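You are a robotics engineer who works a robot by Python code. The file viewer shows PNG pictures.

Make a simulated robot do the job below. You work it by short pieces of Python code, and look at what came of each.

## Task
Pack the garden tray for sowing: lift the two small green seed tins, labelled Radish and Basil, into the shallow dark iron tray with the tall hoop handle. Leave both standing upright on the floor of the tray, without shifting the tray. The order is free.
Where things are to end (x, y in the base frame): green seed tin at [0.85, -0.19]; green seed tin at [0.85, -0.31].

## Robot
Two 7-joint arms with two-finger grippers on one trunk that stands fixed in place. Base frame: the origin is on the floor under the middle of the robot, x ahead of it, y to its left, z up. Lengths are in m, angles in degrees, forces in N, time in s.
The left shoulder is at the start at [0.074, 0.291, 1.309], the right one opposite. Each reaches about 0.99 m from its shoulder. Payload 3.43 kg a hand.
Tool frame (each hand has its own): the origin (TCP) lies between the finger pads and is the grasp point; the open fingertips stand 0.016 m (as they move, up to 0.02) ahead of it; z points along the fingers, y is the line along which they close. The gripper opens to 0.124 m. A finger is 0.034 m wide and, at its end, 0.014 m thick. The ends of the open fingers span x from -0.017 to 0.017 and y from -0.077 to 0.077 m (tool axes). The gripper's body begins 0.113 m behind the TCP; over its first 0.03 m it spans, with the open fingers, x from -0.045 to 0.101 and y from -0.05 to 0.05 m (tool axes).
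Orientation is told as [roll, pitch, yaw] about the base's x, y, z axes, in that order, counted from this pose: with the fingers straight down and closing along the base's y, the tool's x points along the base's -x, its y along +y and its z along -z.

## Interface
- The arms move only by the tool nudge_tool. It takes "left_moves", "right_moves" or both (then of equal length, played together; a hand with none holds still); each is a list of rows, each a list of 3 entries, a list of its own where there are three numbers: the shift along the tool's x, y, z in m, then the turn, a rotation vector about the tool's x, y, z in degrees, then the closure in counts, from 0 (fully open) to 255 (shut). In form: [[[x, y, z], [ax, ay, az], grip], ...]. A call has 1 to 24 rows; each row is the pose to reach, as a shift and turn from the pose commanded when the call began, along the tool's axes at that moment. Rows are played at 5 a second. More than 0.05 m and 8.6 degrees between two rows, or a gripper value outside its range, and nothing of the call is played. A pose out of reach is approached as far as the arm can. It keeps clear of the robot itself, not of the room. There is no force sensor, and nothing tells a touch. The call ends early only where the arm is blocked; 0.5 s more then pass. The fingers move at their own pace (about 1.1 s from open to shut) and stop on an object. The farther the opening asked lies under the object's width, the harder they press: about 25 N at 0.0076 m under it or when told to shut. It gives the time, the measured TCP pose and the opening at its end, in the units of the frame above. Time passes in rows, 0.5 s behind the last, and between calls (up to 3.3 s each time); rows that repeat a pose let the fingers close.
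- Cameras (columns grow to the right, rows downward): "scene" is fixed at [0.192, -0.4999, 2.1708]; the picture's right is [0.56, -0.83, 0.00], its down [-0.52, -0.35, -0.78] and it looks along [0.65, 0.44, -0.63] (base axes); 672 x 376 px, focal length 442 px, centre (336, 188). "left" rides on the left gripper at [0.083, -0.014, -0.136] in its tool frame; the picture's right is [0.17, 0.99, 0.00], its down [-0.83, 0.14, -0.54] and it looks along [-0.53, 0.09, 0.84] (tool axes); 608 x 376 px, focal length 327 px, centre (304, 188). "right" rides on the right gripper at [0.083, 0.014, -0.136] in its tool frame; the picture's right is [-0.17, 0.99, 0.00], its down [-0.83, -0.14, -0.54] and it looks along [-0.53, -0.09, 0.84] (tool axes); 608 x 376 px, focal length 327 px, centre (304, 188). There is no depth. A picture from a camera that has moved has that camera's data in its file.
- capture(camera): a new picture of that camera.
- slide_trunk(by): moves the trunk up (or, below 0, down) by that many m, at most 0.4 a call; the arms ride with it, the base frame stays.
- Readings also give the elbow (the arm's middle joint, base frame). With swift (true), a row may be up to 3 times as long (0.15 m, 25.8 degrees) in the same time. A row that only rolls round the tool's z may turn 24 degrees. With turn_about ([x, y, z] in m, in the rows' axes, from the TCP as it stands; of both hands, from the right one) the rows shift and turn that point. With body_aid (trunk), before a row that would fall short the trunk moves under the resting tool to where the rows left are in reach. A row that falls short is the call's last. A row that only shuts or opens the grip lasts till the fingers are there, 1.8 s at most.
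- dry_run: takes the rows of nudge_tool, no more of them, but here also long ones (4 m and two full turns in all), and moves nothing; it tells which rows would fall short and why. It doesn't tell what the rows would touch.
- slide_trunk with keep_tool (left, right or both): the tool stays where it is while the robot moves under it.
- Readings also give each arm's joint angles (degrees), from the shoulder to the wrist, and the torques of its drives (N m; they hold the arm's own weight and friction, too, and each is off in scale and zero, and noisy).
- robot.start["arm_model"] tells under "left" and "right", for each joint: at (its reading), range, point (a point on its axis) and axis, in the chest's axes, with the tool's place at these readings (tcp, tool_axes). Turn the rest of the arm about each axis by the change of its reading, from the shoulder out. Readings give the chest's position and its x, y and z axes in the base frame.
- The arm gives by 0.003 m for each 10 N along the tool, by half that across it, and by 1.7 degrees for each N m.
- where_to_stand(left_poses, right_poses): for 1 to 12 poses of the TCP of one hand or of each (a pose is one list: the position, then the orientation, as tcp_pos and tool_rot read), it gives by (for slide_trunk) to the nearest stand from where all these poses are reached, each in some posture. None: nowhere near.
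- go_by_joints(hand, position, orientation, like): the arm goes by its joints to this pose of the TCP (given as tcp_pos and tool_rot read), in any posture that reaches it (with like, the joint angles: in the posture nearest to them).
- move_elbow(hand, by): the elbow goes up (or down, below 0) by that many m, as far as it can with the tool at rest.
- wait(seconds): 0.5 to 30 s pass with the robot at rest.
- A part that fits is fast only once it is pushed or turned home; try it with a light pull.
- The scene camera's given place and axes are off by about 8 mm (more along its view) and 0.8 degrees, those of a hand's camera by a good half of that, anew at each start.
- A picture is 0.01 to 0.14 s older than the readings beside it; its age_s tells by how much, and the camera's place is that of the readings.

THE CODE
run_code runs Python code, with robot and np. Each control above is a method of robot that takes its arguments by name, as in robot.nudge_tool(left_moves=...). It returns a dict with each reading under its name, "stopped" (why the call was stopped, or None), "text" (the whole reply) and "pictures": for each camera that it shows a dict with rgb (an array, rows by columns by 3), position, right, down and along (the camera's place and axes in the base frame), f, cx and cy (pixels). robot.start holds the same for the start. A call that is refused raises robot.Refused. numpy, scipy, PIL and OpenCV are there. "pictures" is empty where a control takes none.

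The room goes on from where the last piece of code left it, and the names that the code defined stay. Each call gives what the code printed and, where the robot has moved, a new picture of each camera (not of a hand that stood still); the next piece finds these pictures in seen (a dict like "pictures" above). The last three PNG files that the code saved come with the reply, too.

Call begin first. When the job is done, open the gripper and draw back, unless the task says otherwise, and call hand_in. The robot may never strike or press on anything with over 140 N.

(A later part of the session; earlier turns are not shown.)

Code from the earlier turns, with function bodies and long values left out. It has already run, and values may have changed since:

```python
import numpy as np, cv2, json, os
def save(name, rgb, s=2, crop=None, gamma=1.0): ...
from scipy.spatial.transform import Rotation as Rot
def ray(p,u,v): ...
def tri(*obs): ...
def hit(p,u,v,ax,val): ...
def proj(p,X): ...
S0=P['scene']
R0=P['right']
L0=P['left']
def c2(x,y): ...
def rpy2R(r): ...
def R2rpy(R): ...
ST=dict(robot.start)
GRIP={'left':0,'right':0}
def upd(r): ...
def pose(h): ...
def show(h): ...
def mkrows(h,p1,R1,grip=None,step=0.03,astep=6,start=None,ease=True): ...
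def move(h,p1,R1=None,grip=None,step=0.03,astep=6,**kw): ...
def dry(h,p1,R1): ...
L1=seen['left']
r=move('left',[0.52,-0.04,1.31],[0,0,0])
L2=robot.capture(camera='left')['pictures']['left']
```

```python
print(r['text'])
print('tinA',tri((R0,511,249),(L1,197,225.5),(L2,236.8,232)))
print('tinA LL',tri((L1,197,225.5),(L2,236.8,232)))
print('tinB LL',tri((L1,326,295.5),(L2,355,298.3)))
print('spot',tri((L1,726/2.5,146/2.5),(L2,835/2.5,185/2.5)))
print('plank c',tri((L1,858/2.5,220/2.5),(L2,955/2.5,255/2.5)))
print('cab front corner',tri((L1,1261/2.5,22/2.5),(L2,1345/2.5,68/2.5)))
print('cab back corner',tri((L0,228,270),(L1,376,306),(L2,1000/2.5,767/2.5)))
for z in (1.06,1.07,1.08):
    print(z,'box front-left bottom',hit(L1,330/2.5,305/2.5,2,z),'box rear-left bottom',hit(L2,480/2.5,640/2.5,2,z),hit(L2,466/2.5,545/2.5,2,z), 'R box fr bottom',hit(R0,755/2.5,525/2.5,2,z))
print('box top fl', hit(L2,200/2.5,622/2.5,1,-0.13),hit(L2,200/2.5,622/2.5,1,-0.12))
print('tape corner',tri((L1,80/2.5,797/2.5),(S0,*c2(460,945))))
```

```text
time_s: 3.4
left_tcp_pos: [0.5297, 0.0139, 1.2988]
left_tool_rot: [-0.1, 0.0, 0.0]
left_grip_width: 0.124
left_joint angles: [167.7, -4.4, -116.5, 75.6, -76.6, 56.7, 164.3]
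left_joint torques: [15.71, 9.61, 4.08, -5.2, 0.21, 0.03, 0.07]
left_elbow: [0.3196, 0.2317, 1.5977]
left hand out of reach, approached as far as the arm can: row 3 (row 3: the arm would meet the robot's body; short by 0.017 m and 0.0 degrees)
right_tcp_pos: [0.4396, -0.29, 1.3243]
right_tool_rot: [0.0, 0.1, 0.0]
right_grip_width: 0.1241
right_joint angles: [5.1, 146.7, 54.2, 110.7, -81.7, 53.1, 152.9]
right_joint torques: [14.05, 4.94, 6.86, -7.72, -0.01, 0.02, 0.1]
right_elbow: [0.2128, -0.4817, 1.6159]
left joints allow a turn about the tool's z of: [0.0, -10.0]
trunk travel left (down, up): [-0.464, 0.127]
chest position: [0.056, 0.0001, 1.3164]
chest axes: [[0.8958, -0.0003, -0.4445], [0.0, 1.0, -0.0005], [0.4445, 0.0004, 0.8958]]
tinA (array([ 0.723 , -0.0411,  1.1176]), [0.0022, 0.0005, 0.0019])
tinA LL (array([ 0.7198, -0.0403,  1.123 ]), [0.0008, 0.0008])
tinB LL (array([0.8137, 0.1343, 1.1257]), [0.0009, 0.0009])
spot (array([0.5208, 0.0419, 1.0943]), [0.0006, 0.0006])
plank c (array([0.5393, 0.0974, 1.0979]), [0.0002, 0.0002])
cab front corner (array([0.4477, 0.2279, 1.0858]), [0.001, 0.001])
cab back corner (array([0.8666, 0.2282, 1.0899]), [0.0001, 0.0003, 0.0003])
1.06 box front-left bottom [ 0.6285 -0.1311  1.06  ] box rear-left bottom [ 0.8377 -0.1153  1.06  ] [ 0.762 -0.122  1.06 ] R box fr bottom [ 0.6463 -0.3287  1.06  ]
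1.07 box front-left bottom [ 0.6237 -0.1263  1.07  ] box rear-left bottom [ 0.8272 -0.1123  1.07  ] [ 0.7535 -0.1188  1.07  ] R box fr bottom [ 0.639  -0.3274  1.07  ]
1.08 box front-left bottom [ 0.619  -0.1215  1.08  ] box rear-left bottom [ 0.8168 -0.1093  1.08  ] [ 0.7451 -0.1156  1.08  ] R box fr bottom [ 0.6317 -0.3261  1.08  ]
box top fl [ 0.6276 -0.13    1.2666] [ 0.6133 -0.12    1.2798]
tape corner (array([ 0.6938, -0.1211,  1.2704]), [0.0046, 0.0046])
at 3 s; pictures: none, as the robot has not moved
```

```python
r=move('left',[0.47,0.36,1.32],[0,0,0])
from scipy.optimize import least_squares
AM=robot.start['arm_model']
def chest():
    return np.array(ST['chest position']),np.array(ST['chest axes']).T
print(chest())
def fk(h,q,ch=None):
    m=AM[h];cp,cR=chest() if ch is None else ch
    R=np.eye(3);t=np.zeros(3);pts=[];axs=[]
    for i in range(7):
        a=np.array(m['axis'][i]);a=a/np.linalg.norm(a);p=np.array(m['point'][i])
        pts.append(cp+cR@(R@p+t));axs.append(cR@R@a)
        Ri=Rot.from_rotvec(a*np.radians(q[i]-m['at'][i])).as_matrix()
        t=R@(p-Ri@p)+t;R=R@Ri
    return cp+cR@(R@np.array(m['tcp'])+t),cR@R@np.array(m['tool_axes']).T,np.array(pts),np.array(axs)
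for h in('left','right'):
    p,R,pts,ax=fk(h,ST[h+'_joint angles']);print(h,p,R2rpy(R),ST[h+'_tcp_pos'],ST[h+'_elbow']);print(pts)
def tool(a,yaw,top):
    a=np.radians(a);z=np.array([np.cos(a),0,-np.sin(a)]);x=np.array([-np.sin(a),0,-np.cos(a)])
    if top: x=-x
    return Rot.from_euler('z',yaw,degrees=True).as_matrix()@np.c_[x,np.cross(z,x),z]
def ik(h,p,R,q0,ch=None,w=1e-4):
    rg=np.array(AM[h]['range'])
    q0=np.clip(q0,rg[:,0]+1.1,rg[:,1]-1.1)
    def f(q):
        pp,RR,_,_=fk(h,q,ch);return np.r_[pp-p,0.3*Rot.from_matrix(RR@R.T).as_rotvec(),w*np.radians(q-q0)]
    s=least_squares(f,q0,bounds=(rg[:,0]+1,rg[:,1]-1),max_nfev=60);return s.x,np.linalg.norm(s.fun[:6])
rng=np.random.default_rng(0)
rg=np.array(AM['right']['range'])
for nm,p,yaw in [('A',[.72,-.041,1.105],10),('B',[.815,.134,1.105],20),('P1',[.85,-.19,1.465],0),('P2',[.85,-.31,1.465],0)]:
    print(nm)
    sols=[]
    for k in range(10):
        q,e=ik('right',np.array(p),tool(35,yaw,True),rng.uniform(rg[:,0],rg[:,1]))
        if e<1e-3: sols.append(q)
    for q in sorted(sols,key=lambda q:q[0]): print('  ',q.round(0),fk('right',q)[2][3].round(2),fk('right',q)[2][4].round(2))
```

```text
left [0.5038, 0.1661, 1.3082] [-0.2, -0.2, -0.2] w 0.124 q [169.8, 18.5, -113.1, 95.4, -83.4, 49.2, 159.1] elb [0.3075, 0.385, 1.603] tq [15.94, 0.19, 4.51, -5.27, 0.03, 0.2, -0.09] stopped None t 5.1
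(array([0.0567, 0.0002, 1.3158]), array([[ 0.8955,  0.    ,  0.445 ],
       [ 0.0001,  1.    ,  0.    ],
       [-0.445 ,  0.    ,  0.8955]]))
left [0.5043 0.1665 1.3071] [-0.1648 -0.1319 -0.1468] [0.5038, 0.1661, 1.3082] [0.3075, 0.385, 1.603]
[[0.0746 0.2162 1.3069]
 [0.0746 0.2912 1.3069]
 [0.1399 0.3278 1.3947]
 [0.308  0.3852 1.5997]
 [0.4468 0.1458 1.6045]
 [0.5037 0.1672 1.5521]
 [0.5038 0.167  1.497 ]]
right [ 0.4405 -0.2903  1.3224] [ 0.0731 -0.03    0.0855] [0.4394, -0.2904, 1.3244] [0.2135, -0.4813, 1.6129]
[[ 0.0746 -0.2159  1.3069]
 [ 0.0746 -0.2908  1.3069]
 [ 0.1096 -0.3542  1.3968]
 [ 0.2137 -0.4803  1.6133]
 [ 0.3831 -0.2613  1.6155]
 [ 0.4404 -0.2906  1.5674]
 [ 0.4403 -0.2905  1.5124]]
A
   [  67.    2.  -31.  104.  -32.  -87. -124.] [ 0.35 -0.29  1.03] [ 0.51 -0.15  1.21]
   [  67.    3.  -43.  105.   27.  -87. -171.] [ 0.34 -0.29  1.03] [ 0.48 -0.1   1.18]
   [ 69.   1. -47. 103.  49. -87. 171.] [ 0.35 -0.27  1.04] [ 0.47 -0.07  1.18]
   [ 72.   0. -26. 101. -67. -86. -93.] [ 0.37 -0.28  1.06] [ 0.53 -0.16  1.25]
   [ 76.   1. -29.  98. -83. -84. -74.] [ 0.39 -0.28  1.08] [ 0.54 -0.15  1.27]
   [111.  17. -80. 100. -73. -55. -32.] [ 0.45 -0.38  1.28] [ 0.52 -0.11  1.32]
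   [ 133.   13. -110.  102.  -57.  -41.  -16.] [ 0.44 -0.35  1.4 ] [ 0.5  -0.09  1.32]
B
   [  88.  -10.  -46.   63.  -23.  -63. -123.] [ 0.42 -0.2   1.15] [ 0.6  -0.01  1.23]
   [ 128.  -10. -114.   60.  -39.  -21.  -39.] [ 0.44 -0.2   1.37] [0.59 0.03 1.31]
   [ 128.  -10. -114.   60.  -39.  -21.  -38.] [ 0.44 -0.2   1.37] [0.59 0.03 1.31]
   [ 131.  -12. -121.   61.  -36.  -18.  -32.] [ 0.44 -0.19  1.39] [0.58 0.04 1.31]
P1
   [113.  -5. -14.  65.  24. -97. 171.] [ 0.46 -0.25  1.32] [ 0.61 -0.18  1.54]
   [113.  -5. -14.  65.  24. -97. 171.] [ 0.46 -0.25  1.32] [ 0.61 -0.18  1.54]
   [129. -20.  13.  41.  83. -66. 103.] [ 0.42 -0.16  1.41] [ 0.61 -0.12  1.61]
P2
   [115.   1.  -9.  62.  50. -98. 138.] [ 0.46 -0.29  1.33] [ 0.62 -0.26  1.55]
   [122.  -3.  -6.  49.  77. -91. 109.] [ 0.45 -0.26  1.38] [ 0.64 -0.23  1.58]
   [ 125.    9.    1.   46.  -83.  -84. -104.] [ 0.45 -0.35  1.39] [ 0.63 -0.39  1.6 ]
   [137. -18.  51.  46.  83. -41.  76.] [ 0.42 -0.2   1.46] [ 0.61 -0.26  1.65]
   [140. -19.  59.  47.  81. -34.  73.] [ 0.41 -0.19  1.47] [ 0.6  -0.27  1.65]
   [146.  24. -77.  50. -76. -19. -69.] [ 0.39 -0.42  1.49] [ 0.59 -0.33  1.66]
at 5 s; pictures: scene, left
```

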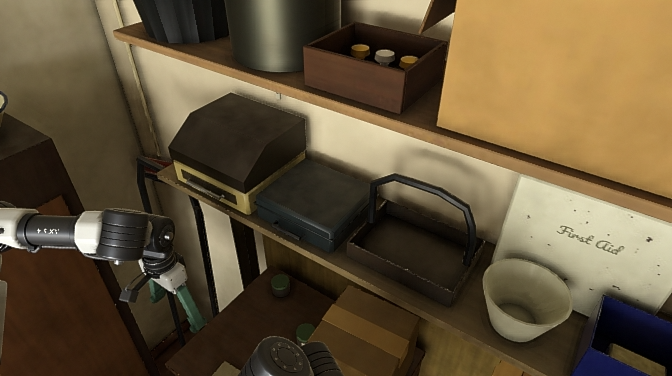

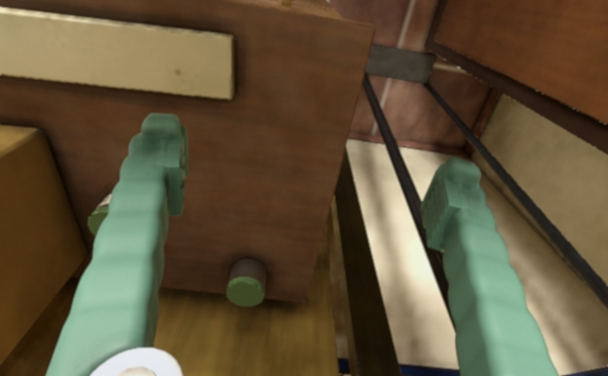

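```python
print([l for l in r['text'].split('\n') if 'reach' in l])
L3=seen['left']
def move(h,p1,R1=None,grip=None,step=0.03,astep=6,**kw):
    if R1 is None: R1=pose(h)[1]
    elif np.shape(R1)==(3,): R1=rpy2R(R1)
    if grip is not None: GRIP[h]=grip
    for it in range(6):
        rows=mkrows(h,p1,R1,None,step,astep)
        r=upd(robot.nudge_tool(**{h+'_moves':rows[:24]},**kw))
        bad=[l for l in r['text'].split('\n') if 'reach' in l or 'block' in l or 'short' in l]
        if r['stopped'] or bad: print('STOPPED',r['stopped'],bad);break
        if len(rows)<=24: break
    show(h); return r
dry('left',[0.55,0.36,1.25],[0,0,0])
dry('left',[0.50,0.38,1.22],[0,-15,0])
dry('left',[0.45,0.40,1.20],[0,-20,0])
```

```text
['left hand out of reach, approached as far as the arm can: row 6 (row 6: joint 1, 5 at its end (1 is at the shoulder); short by 0.007 m and 0.0 degrees)']
every row is in reach
left hand would fall short: row 6 (row 6: joint 1, 5 at its end (1 is at the shoulder); short by 0.01 m and 1.0 degrees; another posture of the arm reaches the last pose; with body_aid the robot looks for a place from which the rows are in reach)
left hand would fall short: row 5, 6, 7 (row 5: joint 1, 5 at its end (1 is at the shoulder); short by 0.011 m and 1.0 degrees; another posture of the arm reaches the last pose; with body_aid the robot looks for a place from which the rows are in reach)
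at 5 s; pictures: scene
```

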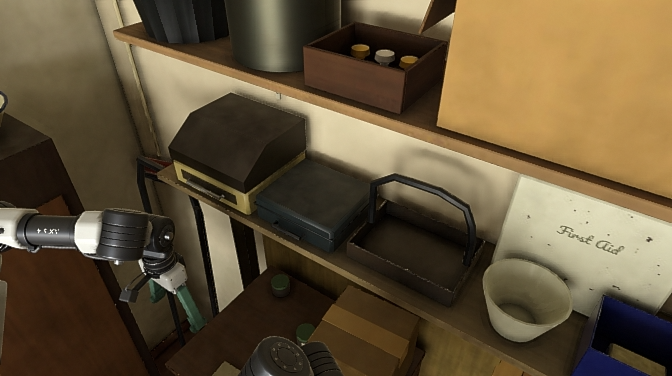

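```python
r=move('left',[0.55,0.36,1.25],[0,0,0])
L4=robot.capture(camera='left')['pictures']['left']
rows=[[[0,0,0],[0,0,-15*(i+1)],0] for i in range(9)]
print(robot.dry_run(right_moves=rows)['text'])
r=upd(robot.nudge_tool(right_moves=rows));show('right')
print(robot.dry_run(right_moves=rows)['text'])
r=upd(robot.nudge_tool(right_moves=rows));show('right')
```

```text
left [0.5508, 0.3602, 1.2505] [-0.2, -0.1, -0.2] w 0.124 q [168.9, 34.8, -130.1, 93.3, -83.6, 40.5, 135.6] elb [0.2916, 0.4893, 1.5588] tq [16.48, -9.19, 5.63, -3.09, -0.02, 0.05, 0.01] stopped None t 7.0
every row is in reach
right [0.4397, -0.2911, 1.3229] [0.2, -0.1, 135.2] w 0.1241 q [5.0, 146.7, 54.0, 110.7, -81.6, 53.2, 17.6] elb [0.2139, -0.4788, 1.617] tq [13.86, 5.57, 7.0, -7.85, -0.05, 0.04, 0.26] stopped None t 9.2
every row is in reach
right [0.4402, -0.2905, 1.3234] [0.1, 0.0, -89.7] w 0.1241 q [5.3, 146.6, 54.2, 110.8, -81.7, 53.1, -117.4] elb [0.2093, -0.4832, 1.6127] tq [13.22, 5.26, 6.65, -7.87, 0.07, 0.0, 0.15] stopped None t 11.5
at 11 s; pictures: scene, right, left
```

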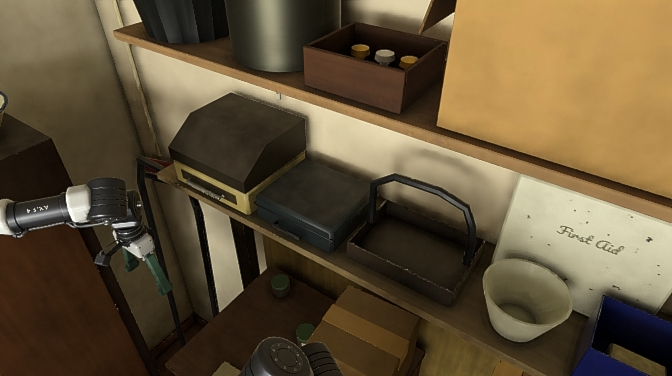

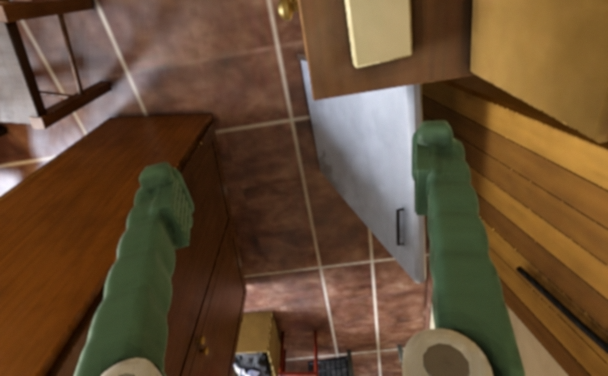

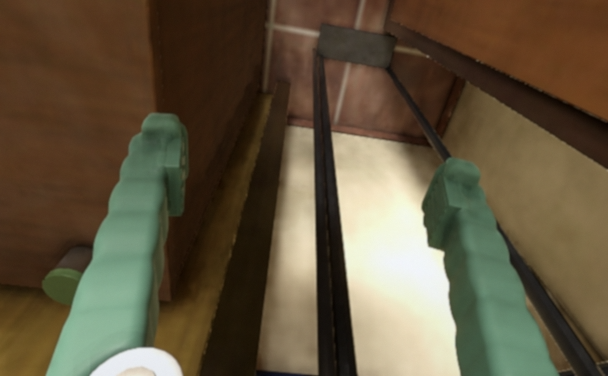

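```python
R1=seen['right']
save('r.png',R1['rgb'],2.5,gamma=0.6)
for q in [(213,115),(115,116),(245,288)]: print(q,hit(R1,*q,2,0))
c=hit(R1,213,115,2,0)
for q in [(180,170),(60,360),(0,198)]: print(q,hit(R1,*q,1,c[1]))
print('L wardrobe',hit(L0,407,18,2,0),hit(seen['left'],390,25,2,0))
```

```text
(213, 115) [-0.0453 -0.6643  0.    ]
(115, 116) [-0.4947 -0.5947  0.    ]
(245, 288) [-0.205 -1.837  0.   ]
(180, 170) [-0.0327 -0.6643  0.5209]
(60, 360) [-0.0287 -0.6643  1.1574]
(0, 198) [-0.6782 -0.6643  0.5287]
L wardrobe [0.5743 0.6874 0.    ] [0.5597 0.6927 0.    ]
at 11 s; pictures: r.png
```

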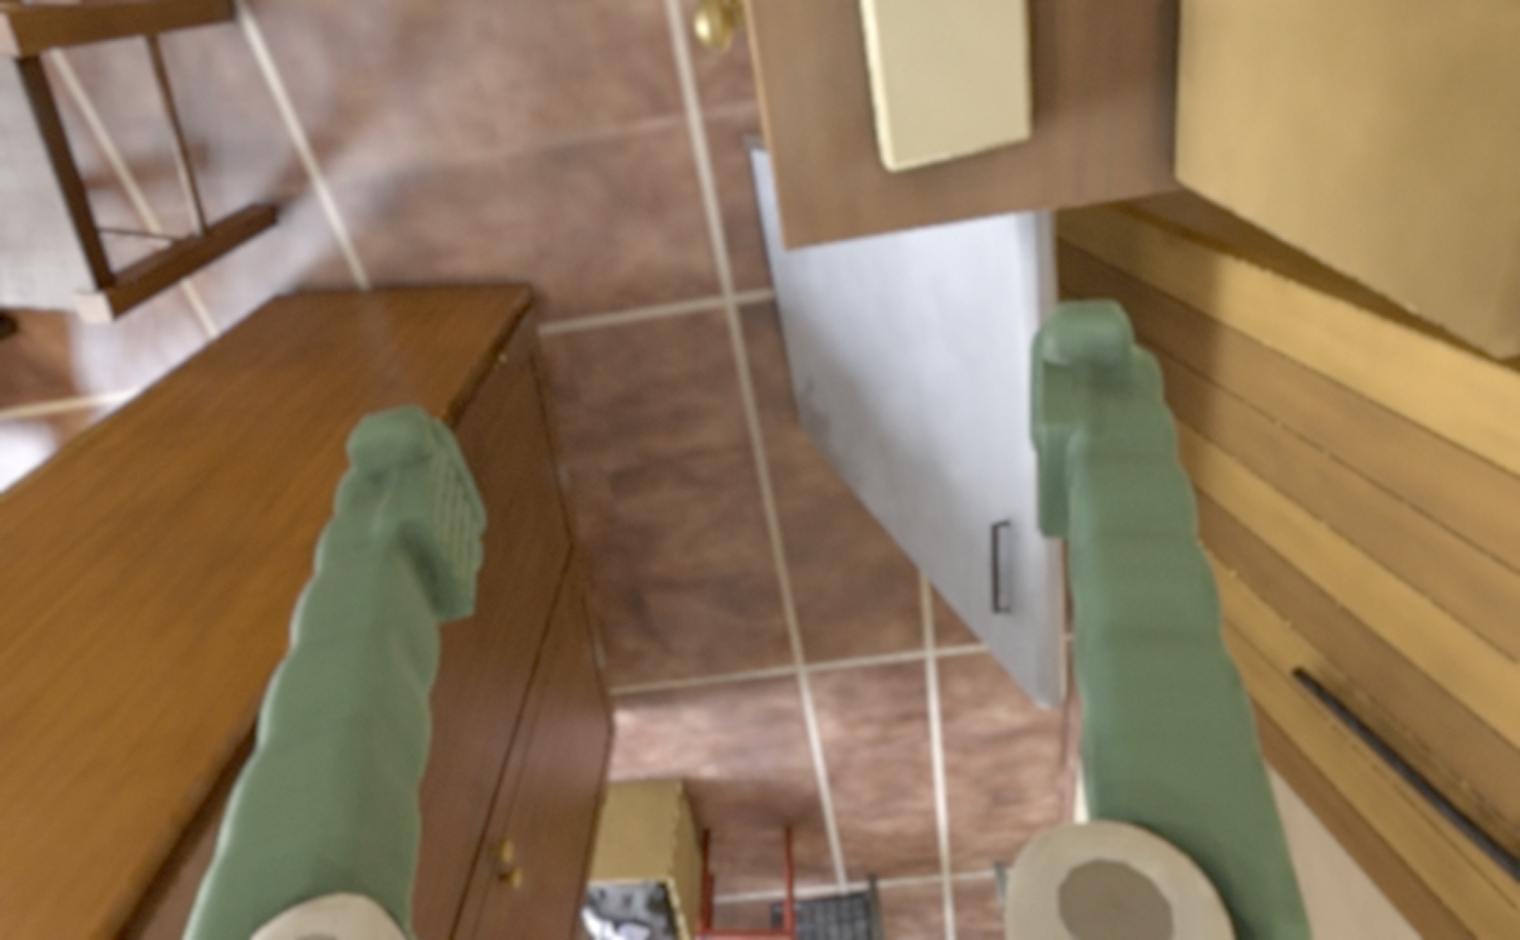

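```python
def ikj(h,p,R,q0,j,val):
    rg=np.array(AM[h]['range']);q0=np.clip(q0,rg[:,0]+1.1,rg[:,1]-1.1)
    def f(q):
        pp,RR,_,_=fk(h,q);return np.r_[pp-p,0.3*Rot.from_matrix(RR@R.T).as_rotvec(),0.1*np.radians(q[j]-val)]
    s=least_squares(f,q0,bounds=(rg[:,0]+1,rg[:,1]-1),max_nfev=80);return s.x,np.linalg.norm(s.fun[:6])
q00=np.array([135,15,-90,80,-60,-25,-40.])
for nm,p,a,yaw in [('V',[.58,-.25,1.50],25,0),('Vh',[.60,-.20,1.50],35,10),('A',[.72,-.041,1.105],35,5),('B',[.815,.134,1.105],35,20),('P1',[.85,-.19,1.465],35,0),('P1y',[.85,-.19,1.465],35,8),('P2',[.85,-.31,1.465],35,0)]:
    print(nm)
    for j3 in (-60,-75,-90,-105,-120):
        q,e=ikj('right',np.array(p),tool(a,yaw,True),q00,2,j3)
        print('  ',q.round(0),round(e,4),fk('right',q)[2][3].round(2),fk('right',q)[2][4].round(2))
```

```text
V
   [169.  46. -86. 119. -83. -10. -18.] 0.0365 [ 0.25 -0.55  1.54] [ 0.3  -0.29  1.64]
   [169.  46. -87. 119. -83. -10. -18.] 0.0351 [ 0.25 -0.54  1.54] [ 0.31 -0.29  1.63]
   [169.  45. -88. 119. -83. -11. -17.] 0.0347 [ 0.25 -0.54  1.54] [ 0.31 -0.29  1.63]
   [169.  45. -89. 119. -83. -12. -17.] 0.0354 [ 0.25 -0.54  1.54] [ 0.31 -0.28  1.63]
   [169.  44. -90. 119. -83. -13. -16.] 0.0373 [ 0.26 -0.53  1.55] [ 0.32 -0.28  1.63]
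Vh
   [166.  39. -83. 107. -83.   0. -28.] 0.0214 [ 0.28 -0.51  1.55] [ 0.34 -0.27  1.67]
   [169.  37. -87. 106. -83.   2. -27.] 0.0101 [ 0.27 -0.5   1.57] [ 0.34 -0.25  1.68]
   [169.  37. -87. 106. -83.   2. -27.] 0.0085 [ 0.27 -0.5   1.57] [ 0.34 -0.25  1.68]
   [169.  36. -88. 105. -83.   2. -27.] 0.0106 [ 0.27 -0.49  1.57] [ 0.34 -0.25  1.68]
   [169.  36. -89. 105. -82.   1. -27.] 0.0177 [ 0.27 -0.49  1.57] [ 0.35 -0.25  1.67]
A
   [ 97.  12. -61.  96. -83. -68. -38.] 0.0103 [ 0.44 -0.35  1.2 ] [ 0.54 -0.11  1.3 ]
   [108.  13. -75.  96. -83. -60. -25.] 0.001 [ 0.45 -0.35  1.26] [ 0.53 -0.09  1.32]
   [118.  13. -90.  98. -76. -52. -18.] 0.0 [ 0.46 -0.35  1.32] [ 0.52 -0.08  1.32]
   [ 129.   11. -105.   99.  -67.  -44.  -10.] 0.0 [ 0.45 -0.33  1.38] [ 0.51 -0.07  1.32]
   [ 140.    6. -120.  100.  -57.  -37.   -2.] 0.0 [ 0.43 -0.3   1.45] [ 0.5  -0.06  1.32]
B
   [ 98.  -6. -60.  60. -37. -54. -96.] 0.0 [ 0.44 -0.22  1.2 ] [ 0.61 -0.01  1.27]
   [107.  -5. -75.  59. -43. -45. -77.] 0.0 [ 0.45 -0.23  1.26] [0.61 0.   1.29]
   [116.  -6. -90.  59. -44. -35. -61.] 0.0 [ 0.45 -0.22  1.3 ] [0.6  0.01 1.3 ]
   [ 124.   -8. -105.   59.  -42.  -26.  -47.] 0.0 [ 0.45 -0.21  1.35] [0.59 0.03 1.31]
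   [ 131.  -11. -120.   60.  -37.  -18.  -33.] 0.0 [ 0.44 -0.19  1.38] [0.58 0.04 1.31]
P1
   [141.  10. -60.  43. -81. -37. -69.] 0.0 [ 0.42 -0.33  1.48] [ 0.61 -0.23  1.66]
   [146.  12. -75.  45. -77. -24. -63.] 0.0 [ 0.4  -0.34  1.5 ] [ 0.6  -0.22  1.66]
   [151.  12. -90.  48. -73. -12. -56.] 0.0 [ 0.39 -0.34  1.52] [ 0.59 -0.2   1.66]
   [ 156.   12. -105.   52.  -67.   -1.  -48.] 0.0 [ 0.37 -0.34  1.55] [ 0.58 -0.19  1.65]
   [ 161.   10. -120.   55.  -58.    9.  -39.] 0.0 [ 0.36 -0.33  1.57] [ 0.58 -0.18  1.64]
P1y
   [140.  14. -60.  45. -79. -29. -76.] 0.0 [ 0.42 -0.36  1.48] [ 0.61 -0.26  1.65]
   [145.  15. -75.  48. -75. -17. -69.] 0.0 [ 0.4  -0.36  1.5 ] [ 0.6  -0.25  1.66]
   [150.  16. -90.  51. -69.  -6. -62.] 0.0 [ 0.39 -0.37  1.52] [ 0.59 -0.23  1.65]
   [ 156.   16. -105.   55.  -62.    4.  -54.] 0.0 [ 0.37 -0.36  1.54] [ 0.58 -0.22  1.65]
   [ 162.   14. -120.   58.  -52.   12.  -45.] 0.0 [ 0.35 -0.36  1.57] [ 0.58 -0.22  1.64]
P2
   [140.  23. -60.  47. -80. -32. -76.] 0.0 [ 0.4  -0.41  1.47] [ 0.6  -0.35  1.65]
   [145.  24. -75.  50. -77. -20. -70.] 0.0 [ 0.39 -0.42  1.49] [ 0.59 -0.34  1.66]
   [151.  25. -90.  53. -71. -10. -64.] 0.0 [ 0.37 -0.42  1.51] [ 0.59 -0.32  1.66]
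   [ 156.   24. -105.   56.  -65.    0.  -57.] 0.0 [ 0.36 -0.42  1.53] [ 0.58 -0.31  1.65]
   [ 162.   23. -120.   59.  -56.    9.  -48.] 0.0 [ 0.34 -0.41  1.56] [ 0.58 -0.3   1.64]
at 11 s; pictures: none, as the robot has not moved
```

```python
qc=np.array(ST['right_joint angles'])
qT,e=ik('right',np.array([0.52,-0.25,1.30]),tool(55,10,True),np.array([140,35,-95,115,-70,-20,-20.]),w=1e-3);print(qT,e)
W=[qc,np.array([10,120,52,115,-75,62,-70.]),np.array([25,92,38,120,-72,55,-60.]),np.array([62,72,0,124,-72,35,-50.]),np.array([105,55,-48,124,-74,8,-35.]),qT]
def simpath(h,W,n=4):
    for a,b in zip(W[:-1],W[1:]):
        for s in np.arange(n+1)/n:
            q=a+(b-a)*s;p,R,pts,ax=fk(h,q)
            print(q.round(0),'tcp',p.round(2),'z',R[:,2].round(2),'elb',pts[3].round(2),'wr',pts[4].round(2))
        print()
simpath('right',W)
```

```text
[164.0419  46.7717 -93.7444 129.5878 -82.9975  11.209  -14.4954] 3.530423664949501e-06
[   5.  147.   54.  111.  -82.   53. -117.] tcp [ 0.44 -0.29  1.32] z [ 0.  0. -1.] elb [ 0.21 -0.48  1.61] wr [ 0.38 -0.26  1.62]
[   6.  140.   54.  112.  -80.   55. -106.] tcp [ 0.43 -0.3   1.32] z [-0.02  0.13 -0.99] elb [ 0.2  -0.52  1.59] wr [ 0.38 -0.31  1.62]
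[  8. 133.  53. 113. -78.  58. -94.] tcp [ 0.42 -0.31  1.33] z [-0.03  0.25 -0.97] elb [ 0.18 -0.55  1.57] wr [ 0.37 -0.35  1.61]
[  9. 127.  53. 114. -77.  60. -82.] tcp [ 0.41 -0.31  1.33] z [-0.04  0.38 -0.93] elb [ 0.17 -0.58  1.54] wr [ 0.36 -0.39  1.61]
[ 10. 120.  52. 115. -75.  62. -70.] tcp [ 0.39 -0.32  1.33] z [-0.05  0.49 -0.87] elb [ 0.15 -0.61  1.51] wr [ 0.35 -0.43  1.59]

[ 10. 120.  52. 115. -75.  62. -70.] tcp [ 0.39 -0.32  1.33] z [-0.05  0.49 -0.87] elb [ 0.15 -0.61  1.51] wr [ 0.35 -0.43  1.59]
[ 14. 113.  48. 116. -74.  60. -68.] tcp [ 0.39 -0.34  1.32] z [ 0.    0.57 -0.82] elb [ 0.13 -0.64  1.47] wr [ 0.33 -0.47  1.57]
[ 18. 106.  45. 118. -74.  58. -65.] tcp [ 0.39 -0.35  1.31] z [ 0.05  0.64 -0.76] elb [ 0.12 -0.65  1.43] wr [ 0.32 -0.51  1.55]
[ 21.  99.  42. 119. -73.  57. -62.] tcp [ 0.39 -0.36  1.3 ] z [ 0.09  0.71 -0.7 ] elb [ 0.11 -0.67  1.39] wr [ 0.31 -0.54  1.52]
[ 25.  92.  38. 120. -72.  55. -60.] tcp [ 0.4  -0.36  1.29] z [ 0.12  0.78 -0.62] elb [ 0.1  -0.67  1.34] wr [ 0.3  -0.56  1.49]

[ 25.  92.  38. 120. -72.  55. -60.] tcp [ 0.4  -0.36  1.29] z [ 0.12  0.78 -0.62] elb [ 0.1  -0.67  1.34] wr [ 0.3  -0.56  1.49]
[ 34.  87.  28. 121. -72.  50. -58.] tcp [ 0.41 -0.36  1.27] z [ 0.18  0.79 -0.59] elb [ 0.1  -0.68  1.31] wr [ 0.3  -0.57  1.46]
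[ 44.  82.  19. 122. -72.  45. -55.] tcp [ 0.43 -0.35  1.26] z [ 0.21  0.81 -0.55] elb [ 0.12 -0.67  1.28] wr [ 0.31 -0.57  1.44]
[ 53.  77.  10. 123. -72.  40. -52.] tcp [ 0.44 -0.33  1.24] z [ 0.23  0.82 -0.53] elb [ 0.14 -0.67  1.25] wr [ 0.33 -0.56  1.42]
[ 62.  72.   0. 124. -72.  35. -50.] tcp [ 0.46 -0.3   1.24] z [ 0.23  0.83 -0.51] elb [ 0.17 -0.66  1.23] wr [ 0.35 -0.54  1.4 ]

[ 62.  72.   0. 124. -72.  35. -50.] tcp [ 0.46 -0.3   1.24] z [ 0.23  0.83 -0.51] elb [ 0.17 -0.66  1.23] wr [ 0.35 -0.54  1.4 ]
[ 73.  68. -12. 124. -72.  28. -46.] tcp [ 0.48 -0.27  1.22] z [ 0.24  0.81 -0.54] elb [ 0.21 -0.64  1.23] wr [ 0.37 -0.51  1.4 ]
[ 84.  64. -24. 124. -73.  22. -42.] tcp [ 0.5  -0.23  1.22] z [ 0.26  0.77 -0.58] elb [ 0.24 -0.63  1.23] wr [ 0.39 -0.47  1.4 ]
[ 94.  59. -36. 124. -74.  15. -39.] tcp [ 0.52 -0.2   1.21] z [ 0.28  0.72 -0.63] elb [ 0.28 -0.61  1.25] wr [ 0.41 -0.43  1.41]
[105.  55. -48. 124. -74.   8. -35.] tcp [ 0.54 -0.18  1.21] z [ 0.33  0.65 -0.69] elb [ 0.31 -0.59  1.28] wr [ 0.42 -0.38  1.43]

[105.  55. -48. 124. -74.   8. -35.] tcp [ 0.54 -0.18  1.21] z [ 0.33  0.65 -0.69] elb [ 0.31 -0.59  1.28] wr [ 0.42 -0.38  1.43]
[120.  53. -59. 125. -76.   9. -30.] tcp [ 0.53 -0.17  1.22] z [ 0.35  0.56 -0.76] elb [ 0.33 -0.58  1.34] wr [ 0.41 -0.35  1.47]
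[135.  51. -71. 127. -78.  10. -25.] tcp [ 0.52 -0.18  1.24] z [ 0.4   0.43 -0.81] elb [ 0.32 -0.57  1.4 ] wr [ 0.38 -0.32  1.5 ]
[149.  49. -82. 128. -81.  10. -20.] tcp [ 0.52 -0.21  1.27] z [ 0.48  0.27 -0.83] elb [ 0.3  -0.56  1.46] wr [ 0.36 -0.3   1.53]
[164.  47. -94. 130. -83.  11. -14.] tcp [ 0.52 -0.25  1.3 ] z [ 0.56  0.1  -0.82] elb [ 0.27 -0.55  1.52] wr [ 0.32 -0.28  1.56]
at 11 s; pictures: none, as the robot has not moved
```

```python
qT,e=ik('right',np.array([0.51,-0.17,1.29]),tool(50,20,True),np.array([145,35,-90,120,-70,-10,-20.]),w=1e-3);print(qT,e)
W=[qc,np.array([10,120,52,115,-75,62,-70.]),np.array([25,92,38,122,-72,55,-60.]),np.array([62,72,3,128,-76,38,-50.]),np.array([108,55,-44,130,-78,14,-38.]),qT]
simpath('right',W[2:],3)
```

```text
[157.5711  40.8511 -86.2175 134.4463 -79.8147   4.6124 -10.9101] 2.368001231920748e-06
[ 25.  92.  38. 122. -72.  55. -60.] tcp [ 0.39 -0.35  1.28] z [ 0.1   0.77 -0.63] elb [ 0.1  -0.67  1.34] wr [ 0.3  -0.55  1.49]
[ 37.  85.  26. 124. -73.  49. -57.] tcp [ 0.4  -0.35  1.26] z [ 0.15  0.79 -0.6 ] elb [ 0.11 -0.68  1.3 ] wr [ 0.3  -0.56  1.45]
[ 50.  79.  15. 126. -75.  44. -53.] tcp [ 0.41 -0.33  1.24] z [ 0.17  0.8  -0.57] elb [ 0.13 -0.67  1.26] wr [ 0.31 -0.55  1.43]
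[ 62.  72.   3. 128. -76.  38. -50.] tcp [ 0.42 -0.29  1.23] z [ 0.17  0.81 -0.56] elb [ 0.17 -0.66  1.23] wr [ 0.33 -0.52  1.41]

[ 62.  72.   3. 128. -76.  38. -50.] tcp [ 0.42 -0.29  1.23] z [ 0.17  0.81 -0.56] elb [ 0.17 -0.66  1.23] wr [ 0.33 -0.52  1.41]
[ 77.  66. -13. 129. -77.  30. -46.] tcp [ 0.45 -0.25  1.23] z [ 0.19  0.79 -0.59] elb [ 0.22 -0.64  1.23] wr [ 0.35 -0.49  1.42]
[ 93.  61. -28. 129. -77.  22. -42.] tcp [ 0.47 -0.21  1.23] z [ 0.22  0.74 -0.64] elb [ 0.27 -0.62  1.25] wr [ 0.37 -0.43  1.43]
[108.  55. -44. 130. -78.  14. -38.] tcp [ 0.49 -0.17  1.23] z [ 0.28  0.65 -0.71] elb [ 0.31 -0.59  1.3 ] wr [ 0.38 -0.38  1.45]

[108.  55. -44. 130. -78.  14. -38.] tcp [ 0.49 -0.17  1.23] z [ 0.28  0.65 -0.71] elb [ 0.31 -0.59  1.3 ] wr [ 0.38 -0.38  1.45]
[125.  50. -58. 131. -79.  11. -29.] tcp [ 0.49 -0.15  1.24] z [ 0.34  0.54 -0.77] elb [ 0.34 -0.57  1.36] wr [ 0.37 -0.32  1.49]
[141.  46. -72. 133. -79.   8. -20.] tcp [ 0.5  -0.15  1.26] z [ 0.46  0.4  -0.79] elb [ 0.33 -0.54  1.44] wr [ 0.34 -0.28  1.52]
[158.  41. -86. 134. -80.   5. -11.] tcp [ 0.51 -0.17  1.29] z [ 0.6   0.22 -0.77] elb [ 0.31 -0.52  1.51] wr [ 0.31 -0.24  1.53]
at 11 s; pictures: none, as the robot has not moved
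```

```python
def grip(h,g,n=1):
    GRIP[h]=g
    r=upd(robot.nudge_tool(**{h+'_moves':[[[0,0,0],[0,0,0],int(g)]]*n}));print('grip',g,ST[h+'_grip_width'],r['stopped']);return r
def goq(h,q):
    p,R,_,_=fk(h,q)
    r=upd(robot.go_by_joints(hand=h,position=p.tolist(),orientation=R2rpy(R).tolist(),like=[float(x) for x in q]))
    show(h);return r
grip('right',100)
for w in W[1:3]:
    r=goq('right',w)
    if r['stopped'] or np.abs(np.array(ST['right_joint angles'])-w).max()>12: print(r['text']);break
```

```text
grip 100 0.0751 None
right [0.3949, -0.3205, 1.3275] [-24.6, 17.2, -141.1] w 0.0751 q [11.7, 120.6, 49.3, 115.5, -72.8, 62.3, -69.2] elb [0.1502, -0.607, 1.5134] tq [9.86, 13.95, 8.22, -6.65, 0.72, 0.33, 0.13] stopped None t 14.3
right [0.3867, -0.3515, 1.2809] [-44.2, 27.5, -161.4] w 0.0751 q [21.7, 92.0, 40.8, 122.0, -72.0, 54.9, -60.3] elb [0.1024, -0.6762, 1.3433] tq [7.56, 18.9, 9.21, -4.64, 1.54, 0.36, 0.04] stopped None t 16.3
at 16 s; pictures: scene, right
```

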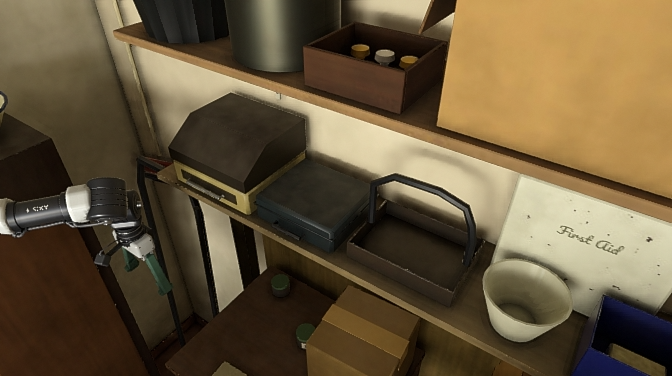

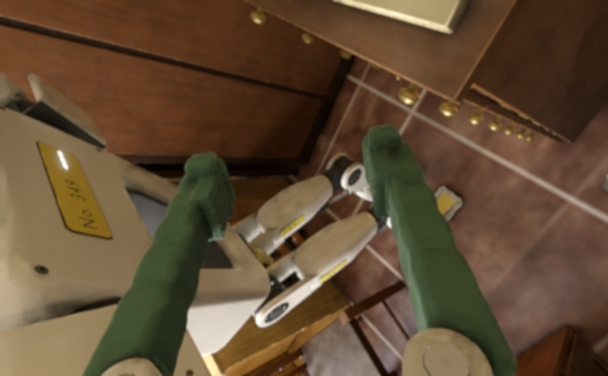

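```python
SREF=seen['scene']
for w in W[3:]:
    r=goq('right',w)
    if r['stopped'] or np.abs(np.array(ST['right_joint angles'])-w).max()>12: print(r['text']);break
grip('right',0)
```

```text
right [0.4253, -0.2916, 1.2369] [-50.0, 29.1, -169.6] w 0.0751 q [63.9, 79.2, -4.2, 128.4, -66.4, 39.7, -48.3] elb [0.145, -0.6684, 1.2687] tq [9.15, 14.34, 9.77, -3.04, 1.9, 0.22, 0.11] stopped None t 18.8
right [0.4902, -0.1714, 1.2255] [-31.5, 33.7, -160.7] w 0.0751 q [108.0, 55.9, -46.2, 130.0, -76.2, 13.6, -38.6] elb [0.3073, -0.5993, 1.2989] tq [15.7, 1.84, 9.44, -3.44, 1.74, -0.16, 0.21] stopped None t 22.0
right [0.5087, -0.1709, 1.2968] [0.0, 40.5, -160.0] w 0.0751 q [162.0, 41.0, -91.4, 134.5, -75.7, 5.0, -10.7] elb [0.2906, -0.5191, 1.5315] tq [14.56, -4.53, 8.27, -7.27, 0.21, -0.77, 0.16] stopped None t 25.5
grip 0 0.1241 None
at 26 s; pictures: scene, right
```

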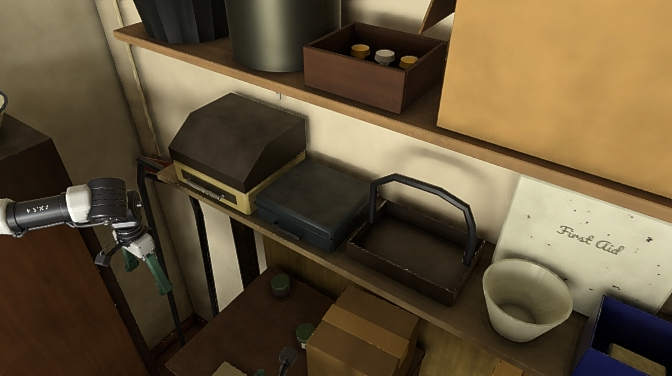

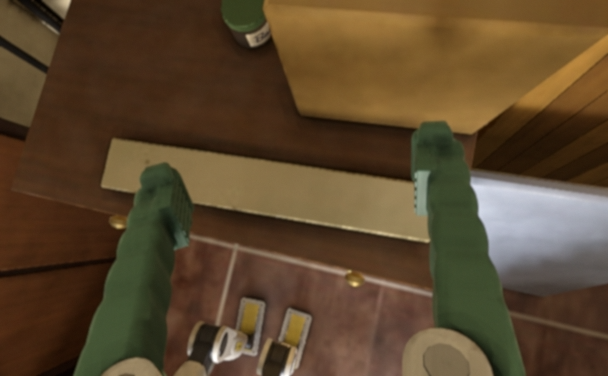

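```python
R2=seen['right']
CH0=chest()
r=upd(robot.slide_trunk(by=0.11));print(r['text'])
```

```text
time_s: 28.2
left_tcp_pos: [0.5514, 0.3616, 1.3585]
left_tool_rot: [0.1, 0.4, 0.4]
left_grip_width: 0.124
left_joint angles: [148.1, 28.5, -132.2, 80.3, -83.4, 41.8, 129.1]
left_joint torques: [19.26, -6.83, 5.29, -2.78, 0.03, 0.15, -0.05]
left_elbow: [0.2766, 0.4545, 1.6679]
right_tcp_pos: [0.5101, -0.1708, 1.405]
right_tool_rot: [0.0, 40.3, -160.0]
right_grip_width: 0.1241
right_joint angles: [133.1, 39.7, -81.9, 125.5, -83.4, -0.9, -20.4]
right_joint torques: [17.95, -3.25, 8.93, -5.52, 0.43, -0.81, 0.21]
right_elbow: [0.2897, -0.5128, 1.5993]
trunk travel left (down, up): [-0.574, 0.017]
chest position: [0.0033, 0.0006, 1.4314]
chest axes: [[0.9805, 0.0, -0.1963], [0.0, 1.0, 0.0], [0.1963, 0.0, 0.9805]]
at 28 s; pictures: scene, right, left
```

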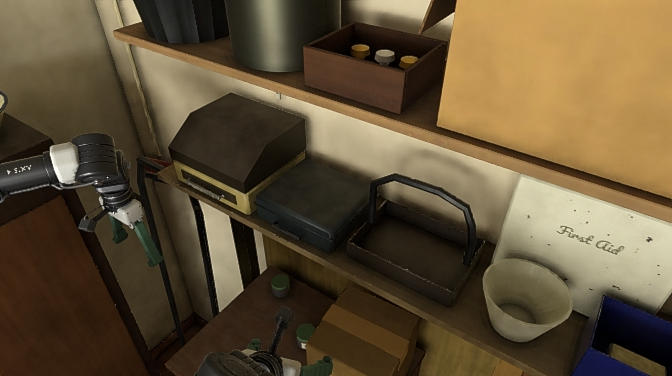

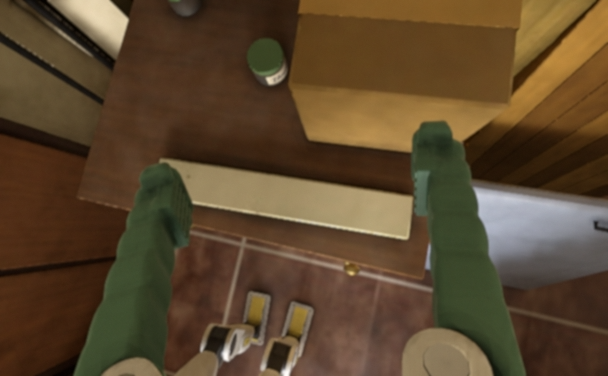

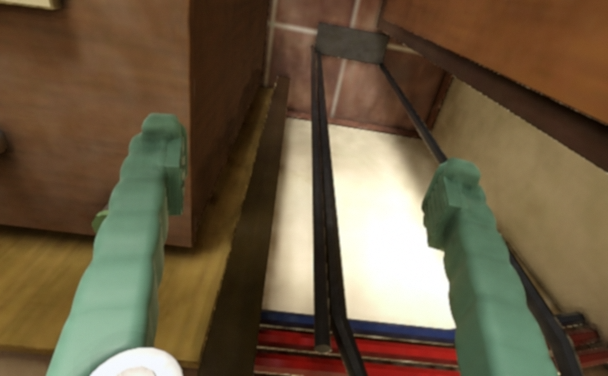

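```python
R3=seen['right'];CH1=chest()
for nm,p,a,yaw in [('V',[.66,-.25,1.53],25,0),('Vh',[.68,-.20,1.53],35,8),('A',[.72,-.041,1.105],35,8),('B',[.815,.134,1.105],35,25),('P1',[.85,-.19,1.465],35,0),('P1y',[.85,-.19,1.465],35,8),('P2',[.85,-.31,1.465],35,0)]:
    print(nm)
    for j3 in (-75,-100,-125):
        q,e=ikj('right',np.array(p),tool(a,yaw,True),q00,2,j3)
        print('  ',q.round(0),round(e,4),fk('right',q)[2][3].round(2),fk('right',q)[2][4].round(2))
dry('right',[.66,-.22,1.54],tool(25,8,True))
```

```text
V
   [130.  40. -79. 107. -83. -30. -28.] 0.0068 [ 0.3  -0.51  1.58] [ 0.39 -0.28  1.69]
   [ 144.   39. -100.  108.  -72.  -24.  -23.] 0.0 [ 0.26 -0.51  1.64] [ 0.38 -0.26  1.69]
   [ 161.   33. -125.  110.  -55.  -17.  -17.] 0.0 [ 0.21 -0.48  1.71] [ 0.38 -0.26  1.69]
Vh
   [130.  32. -77.  92. -83. -18. -40.] 0.0022 [ 0.32 -0.47  1.6 ] [ 0.43 -0.25  1.73]
   [ 144.   32. -100.   95.  -69.   -8.  -34.] 0.0 [ 0.28 -0.47  1.66] [ 0.42 -0.24  1.72]
   [ 159.   27. -125.   98.  -50.    1.  -25.] 0.0 [ 0.23 -0.44  1.72] [ 0.42 -0.24  1.72]
A
   [ 75.  18. -75.  87. -33. -61. -78.] 0.0 [ 0.37 -0.38  1.27] [ 0.51 -0.14  1.28]
   [  94.   15. -100.   86.  -40.  -52.  -48.] 0.0 [ 0.4  -0.36  1.37] [ 0.51 -0.12  1.31]
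   [ 109.    7. -125.   86.  -37.  -42.  -24.] 0.0 [ 0.41 -0.31  1.46] [ 0.5  -0.09  1.32]
B
   [  83.  -12.  -75.   34.  -22.  -28. -103.] 0.0 [ 0.38 -0.18  1.32] [ 0.59 -0.01  1.28]
   [  91.  -13. -100.   33.  -25.  -18.  -76.] 0.0 [ 0.38 -0.17  1.35] [0.59 0.   1.29]
   [  97.  -17. -125.   34.  -22.   -9.  -51.] 0.0 [ 0.38 -0.16  1.38] [0.58 0.01 1.3 ]
P1
   [118.  14. -75.  50. -67. -30. -66.] 0.0 [ 0.39 -0.35  1.54] [ 0.6  -0.23  1.66]
   [ 127.   14. -100.   53.  -60.  -13.  -51.] 0.0 [ 0.37 -0.35  1.59] [ 0.59 -0.2   1.66]
   [ 137.   10. -125.   58.  -48.    2.  -35.] 0.0 [ 0.35 -0.33  1.63] [ 0.58 -0.19  1.65]
P1y
   [117.  18. -75.  52. -64. -23. -72.] 0.0 [ 0.38 -0.38  1.54] [ 0.6  -0.26  1.66]
   [ 127.   18. -100.   56.  -55.   -7.  -58.] 0.0 [ 0.36 -0.38  1.59] [ 0.59 -0.24  1.66]
   [ 137.   14. -125.   60.  -41.    5.  -42.] 0.0 [ 0.34 -0.36  1.63] [ 0.58 -0.22  1.65]
P2
   [117.  27. -75.  54. -65. -25. -73.] 0.0 [ 0.36 -0.44  1.53] [ 0.6  -0.34  1.66]
   [ 127.   27. -100.   58.  -57.  -10.  -59.] 0.0 [ 0.35 -0.43  1.58] [ 0.59 -0.32  1.66]
   [ 137.   23. -125.   62.  -45.    2.  -45.] 0.0 [ 0.33 -0.42  1.63] [ 0.58 -0.31  1.65]
every row is in reach
at 28 s; pictures: scene
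```

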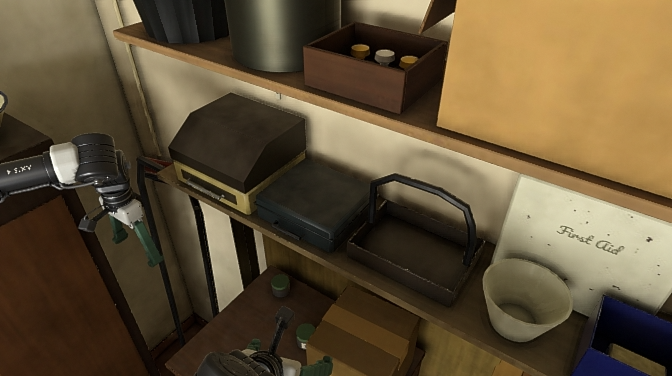

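```python
dry('right',[.64,-.22,1.54],tool(15,8,True))
r=move('right',[.64,-.22,1.54],tool(15,8,True))
T1=robot.capture(camera='right')['pictures']['right']
save('r.png',T1['rgb'],2.5,gamma=0.6)
```

```text
every row is in reach
right [0.6365, -0.2188, 1.5409] [0.8, 75.1, -171.1] w 0.1241 q [141.0, 43.7, -97.6, 118.2, -63.5, -33.7, -27.0] elb [0.2509, -0.5347, 1.6179] tq [16.97, -4.71, 9.86, -6.63, 1.09, -1.13, 0.09] stopped None t 30.3
at 30 s; pictures: scene, right, r.png
```

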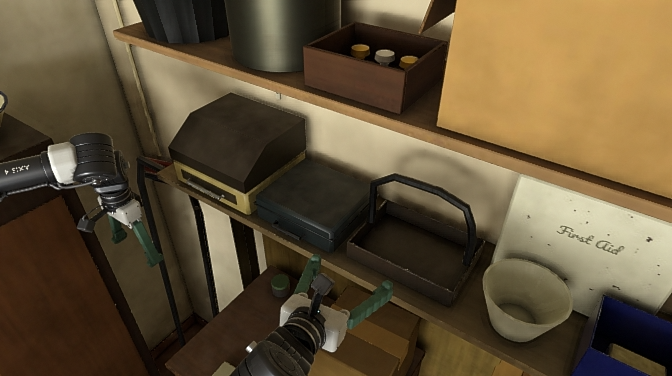

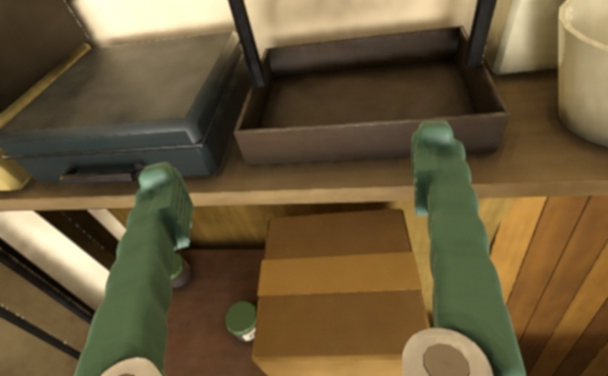

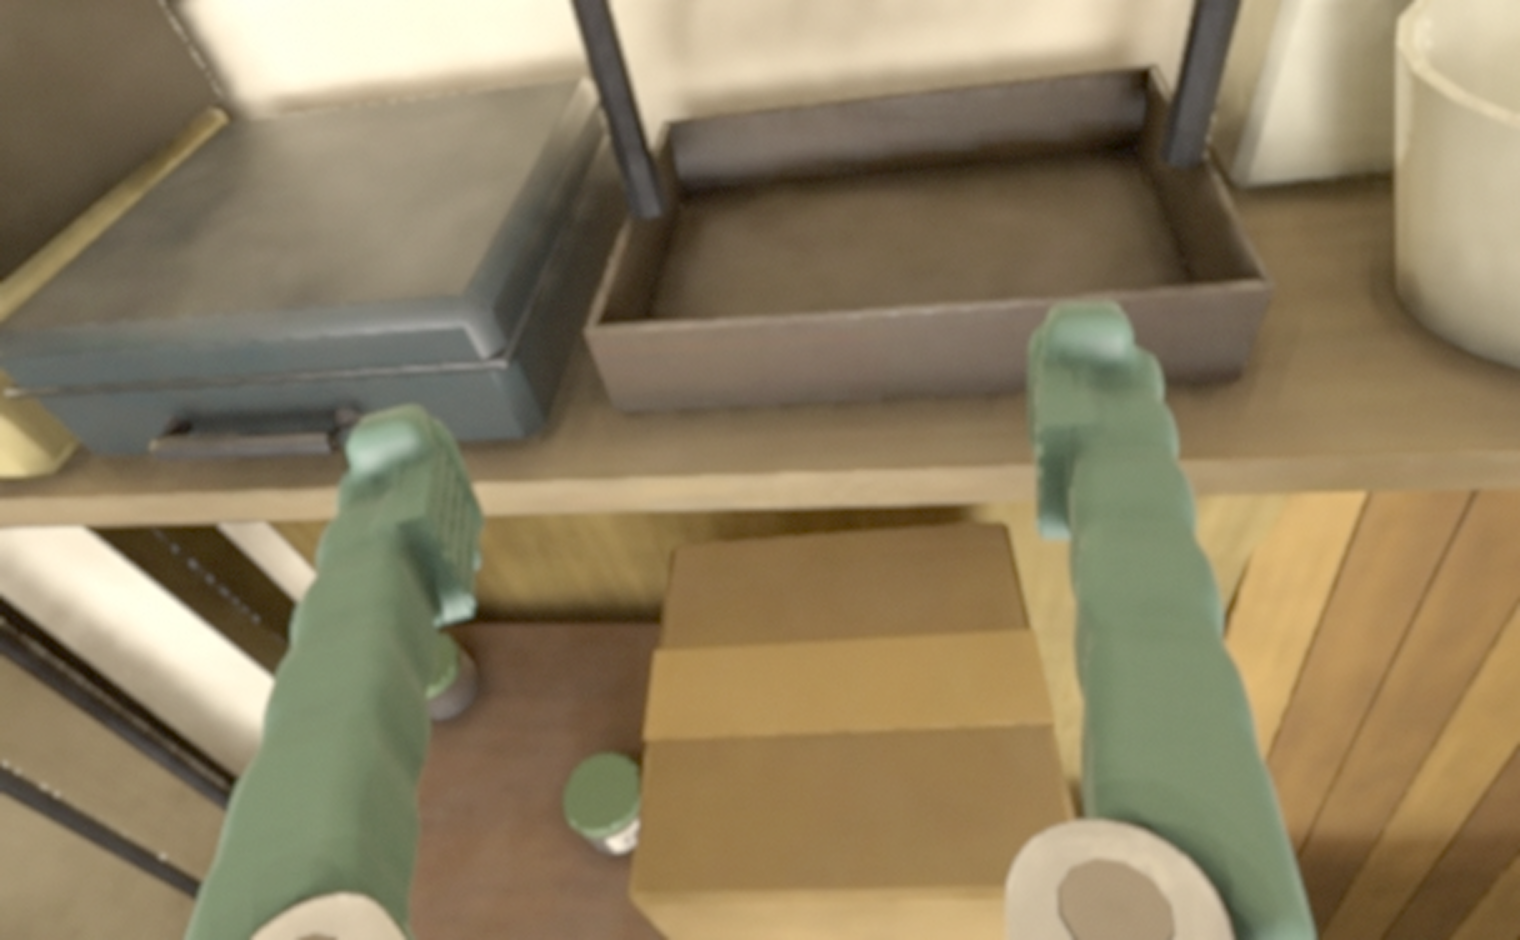

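```python
def cap(c='right'):
    return robot.capture(camera=c)['pictures'][c]
r=move('right',[.69,-.33,1.61],tool(4,5,True)); robot.wait(seconds=0.5)
T2=cap(); ST2=cap('scene')
r=move('right',[.72,-.14,1.60],tool(12,-2,True)); robot.wait(seconds=0.5)
T3=cap(); ST3=cap('scene')
save('r2.png',T2['rgb'],2.5,gamma=0.6);save('r3.png',T3['rgb'],2.5,gamma=0.6)
```

```text
right [0.6918, -0.332, 1.6099] [-2.6, 85.5, -177.8] w 0.1241 q [136.3, 56.0, -96.3, 108.3, -43.7, -34.8, -53.9] elb [0.214, -0.5907, 1.5695] tq [18.36, -7.33, 11.53, -4.75, 1.93, -0.78, 0.13] stopped None t 32.0
right [0.721, -0.1381, 1.5975] [-0.3, 78.4, 177.8] w 0.1241 q [138.0, 20.8, -95.8, 91.5, -70.2, -39.0, -23.2] elb [0.3102, -0.3967, 1.656] tq [22.04, -0.52, 9.28, -5.97, 0.66, -1.08, 0.13] stopped None t 34.5
at 35 s; pictures: scene, right, r2.png, r3.png
```

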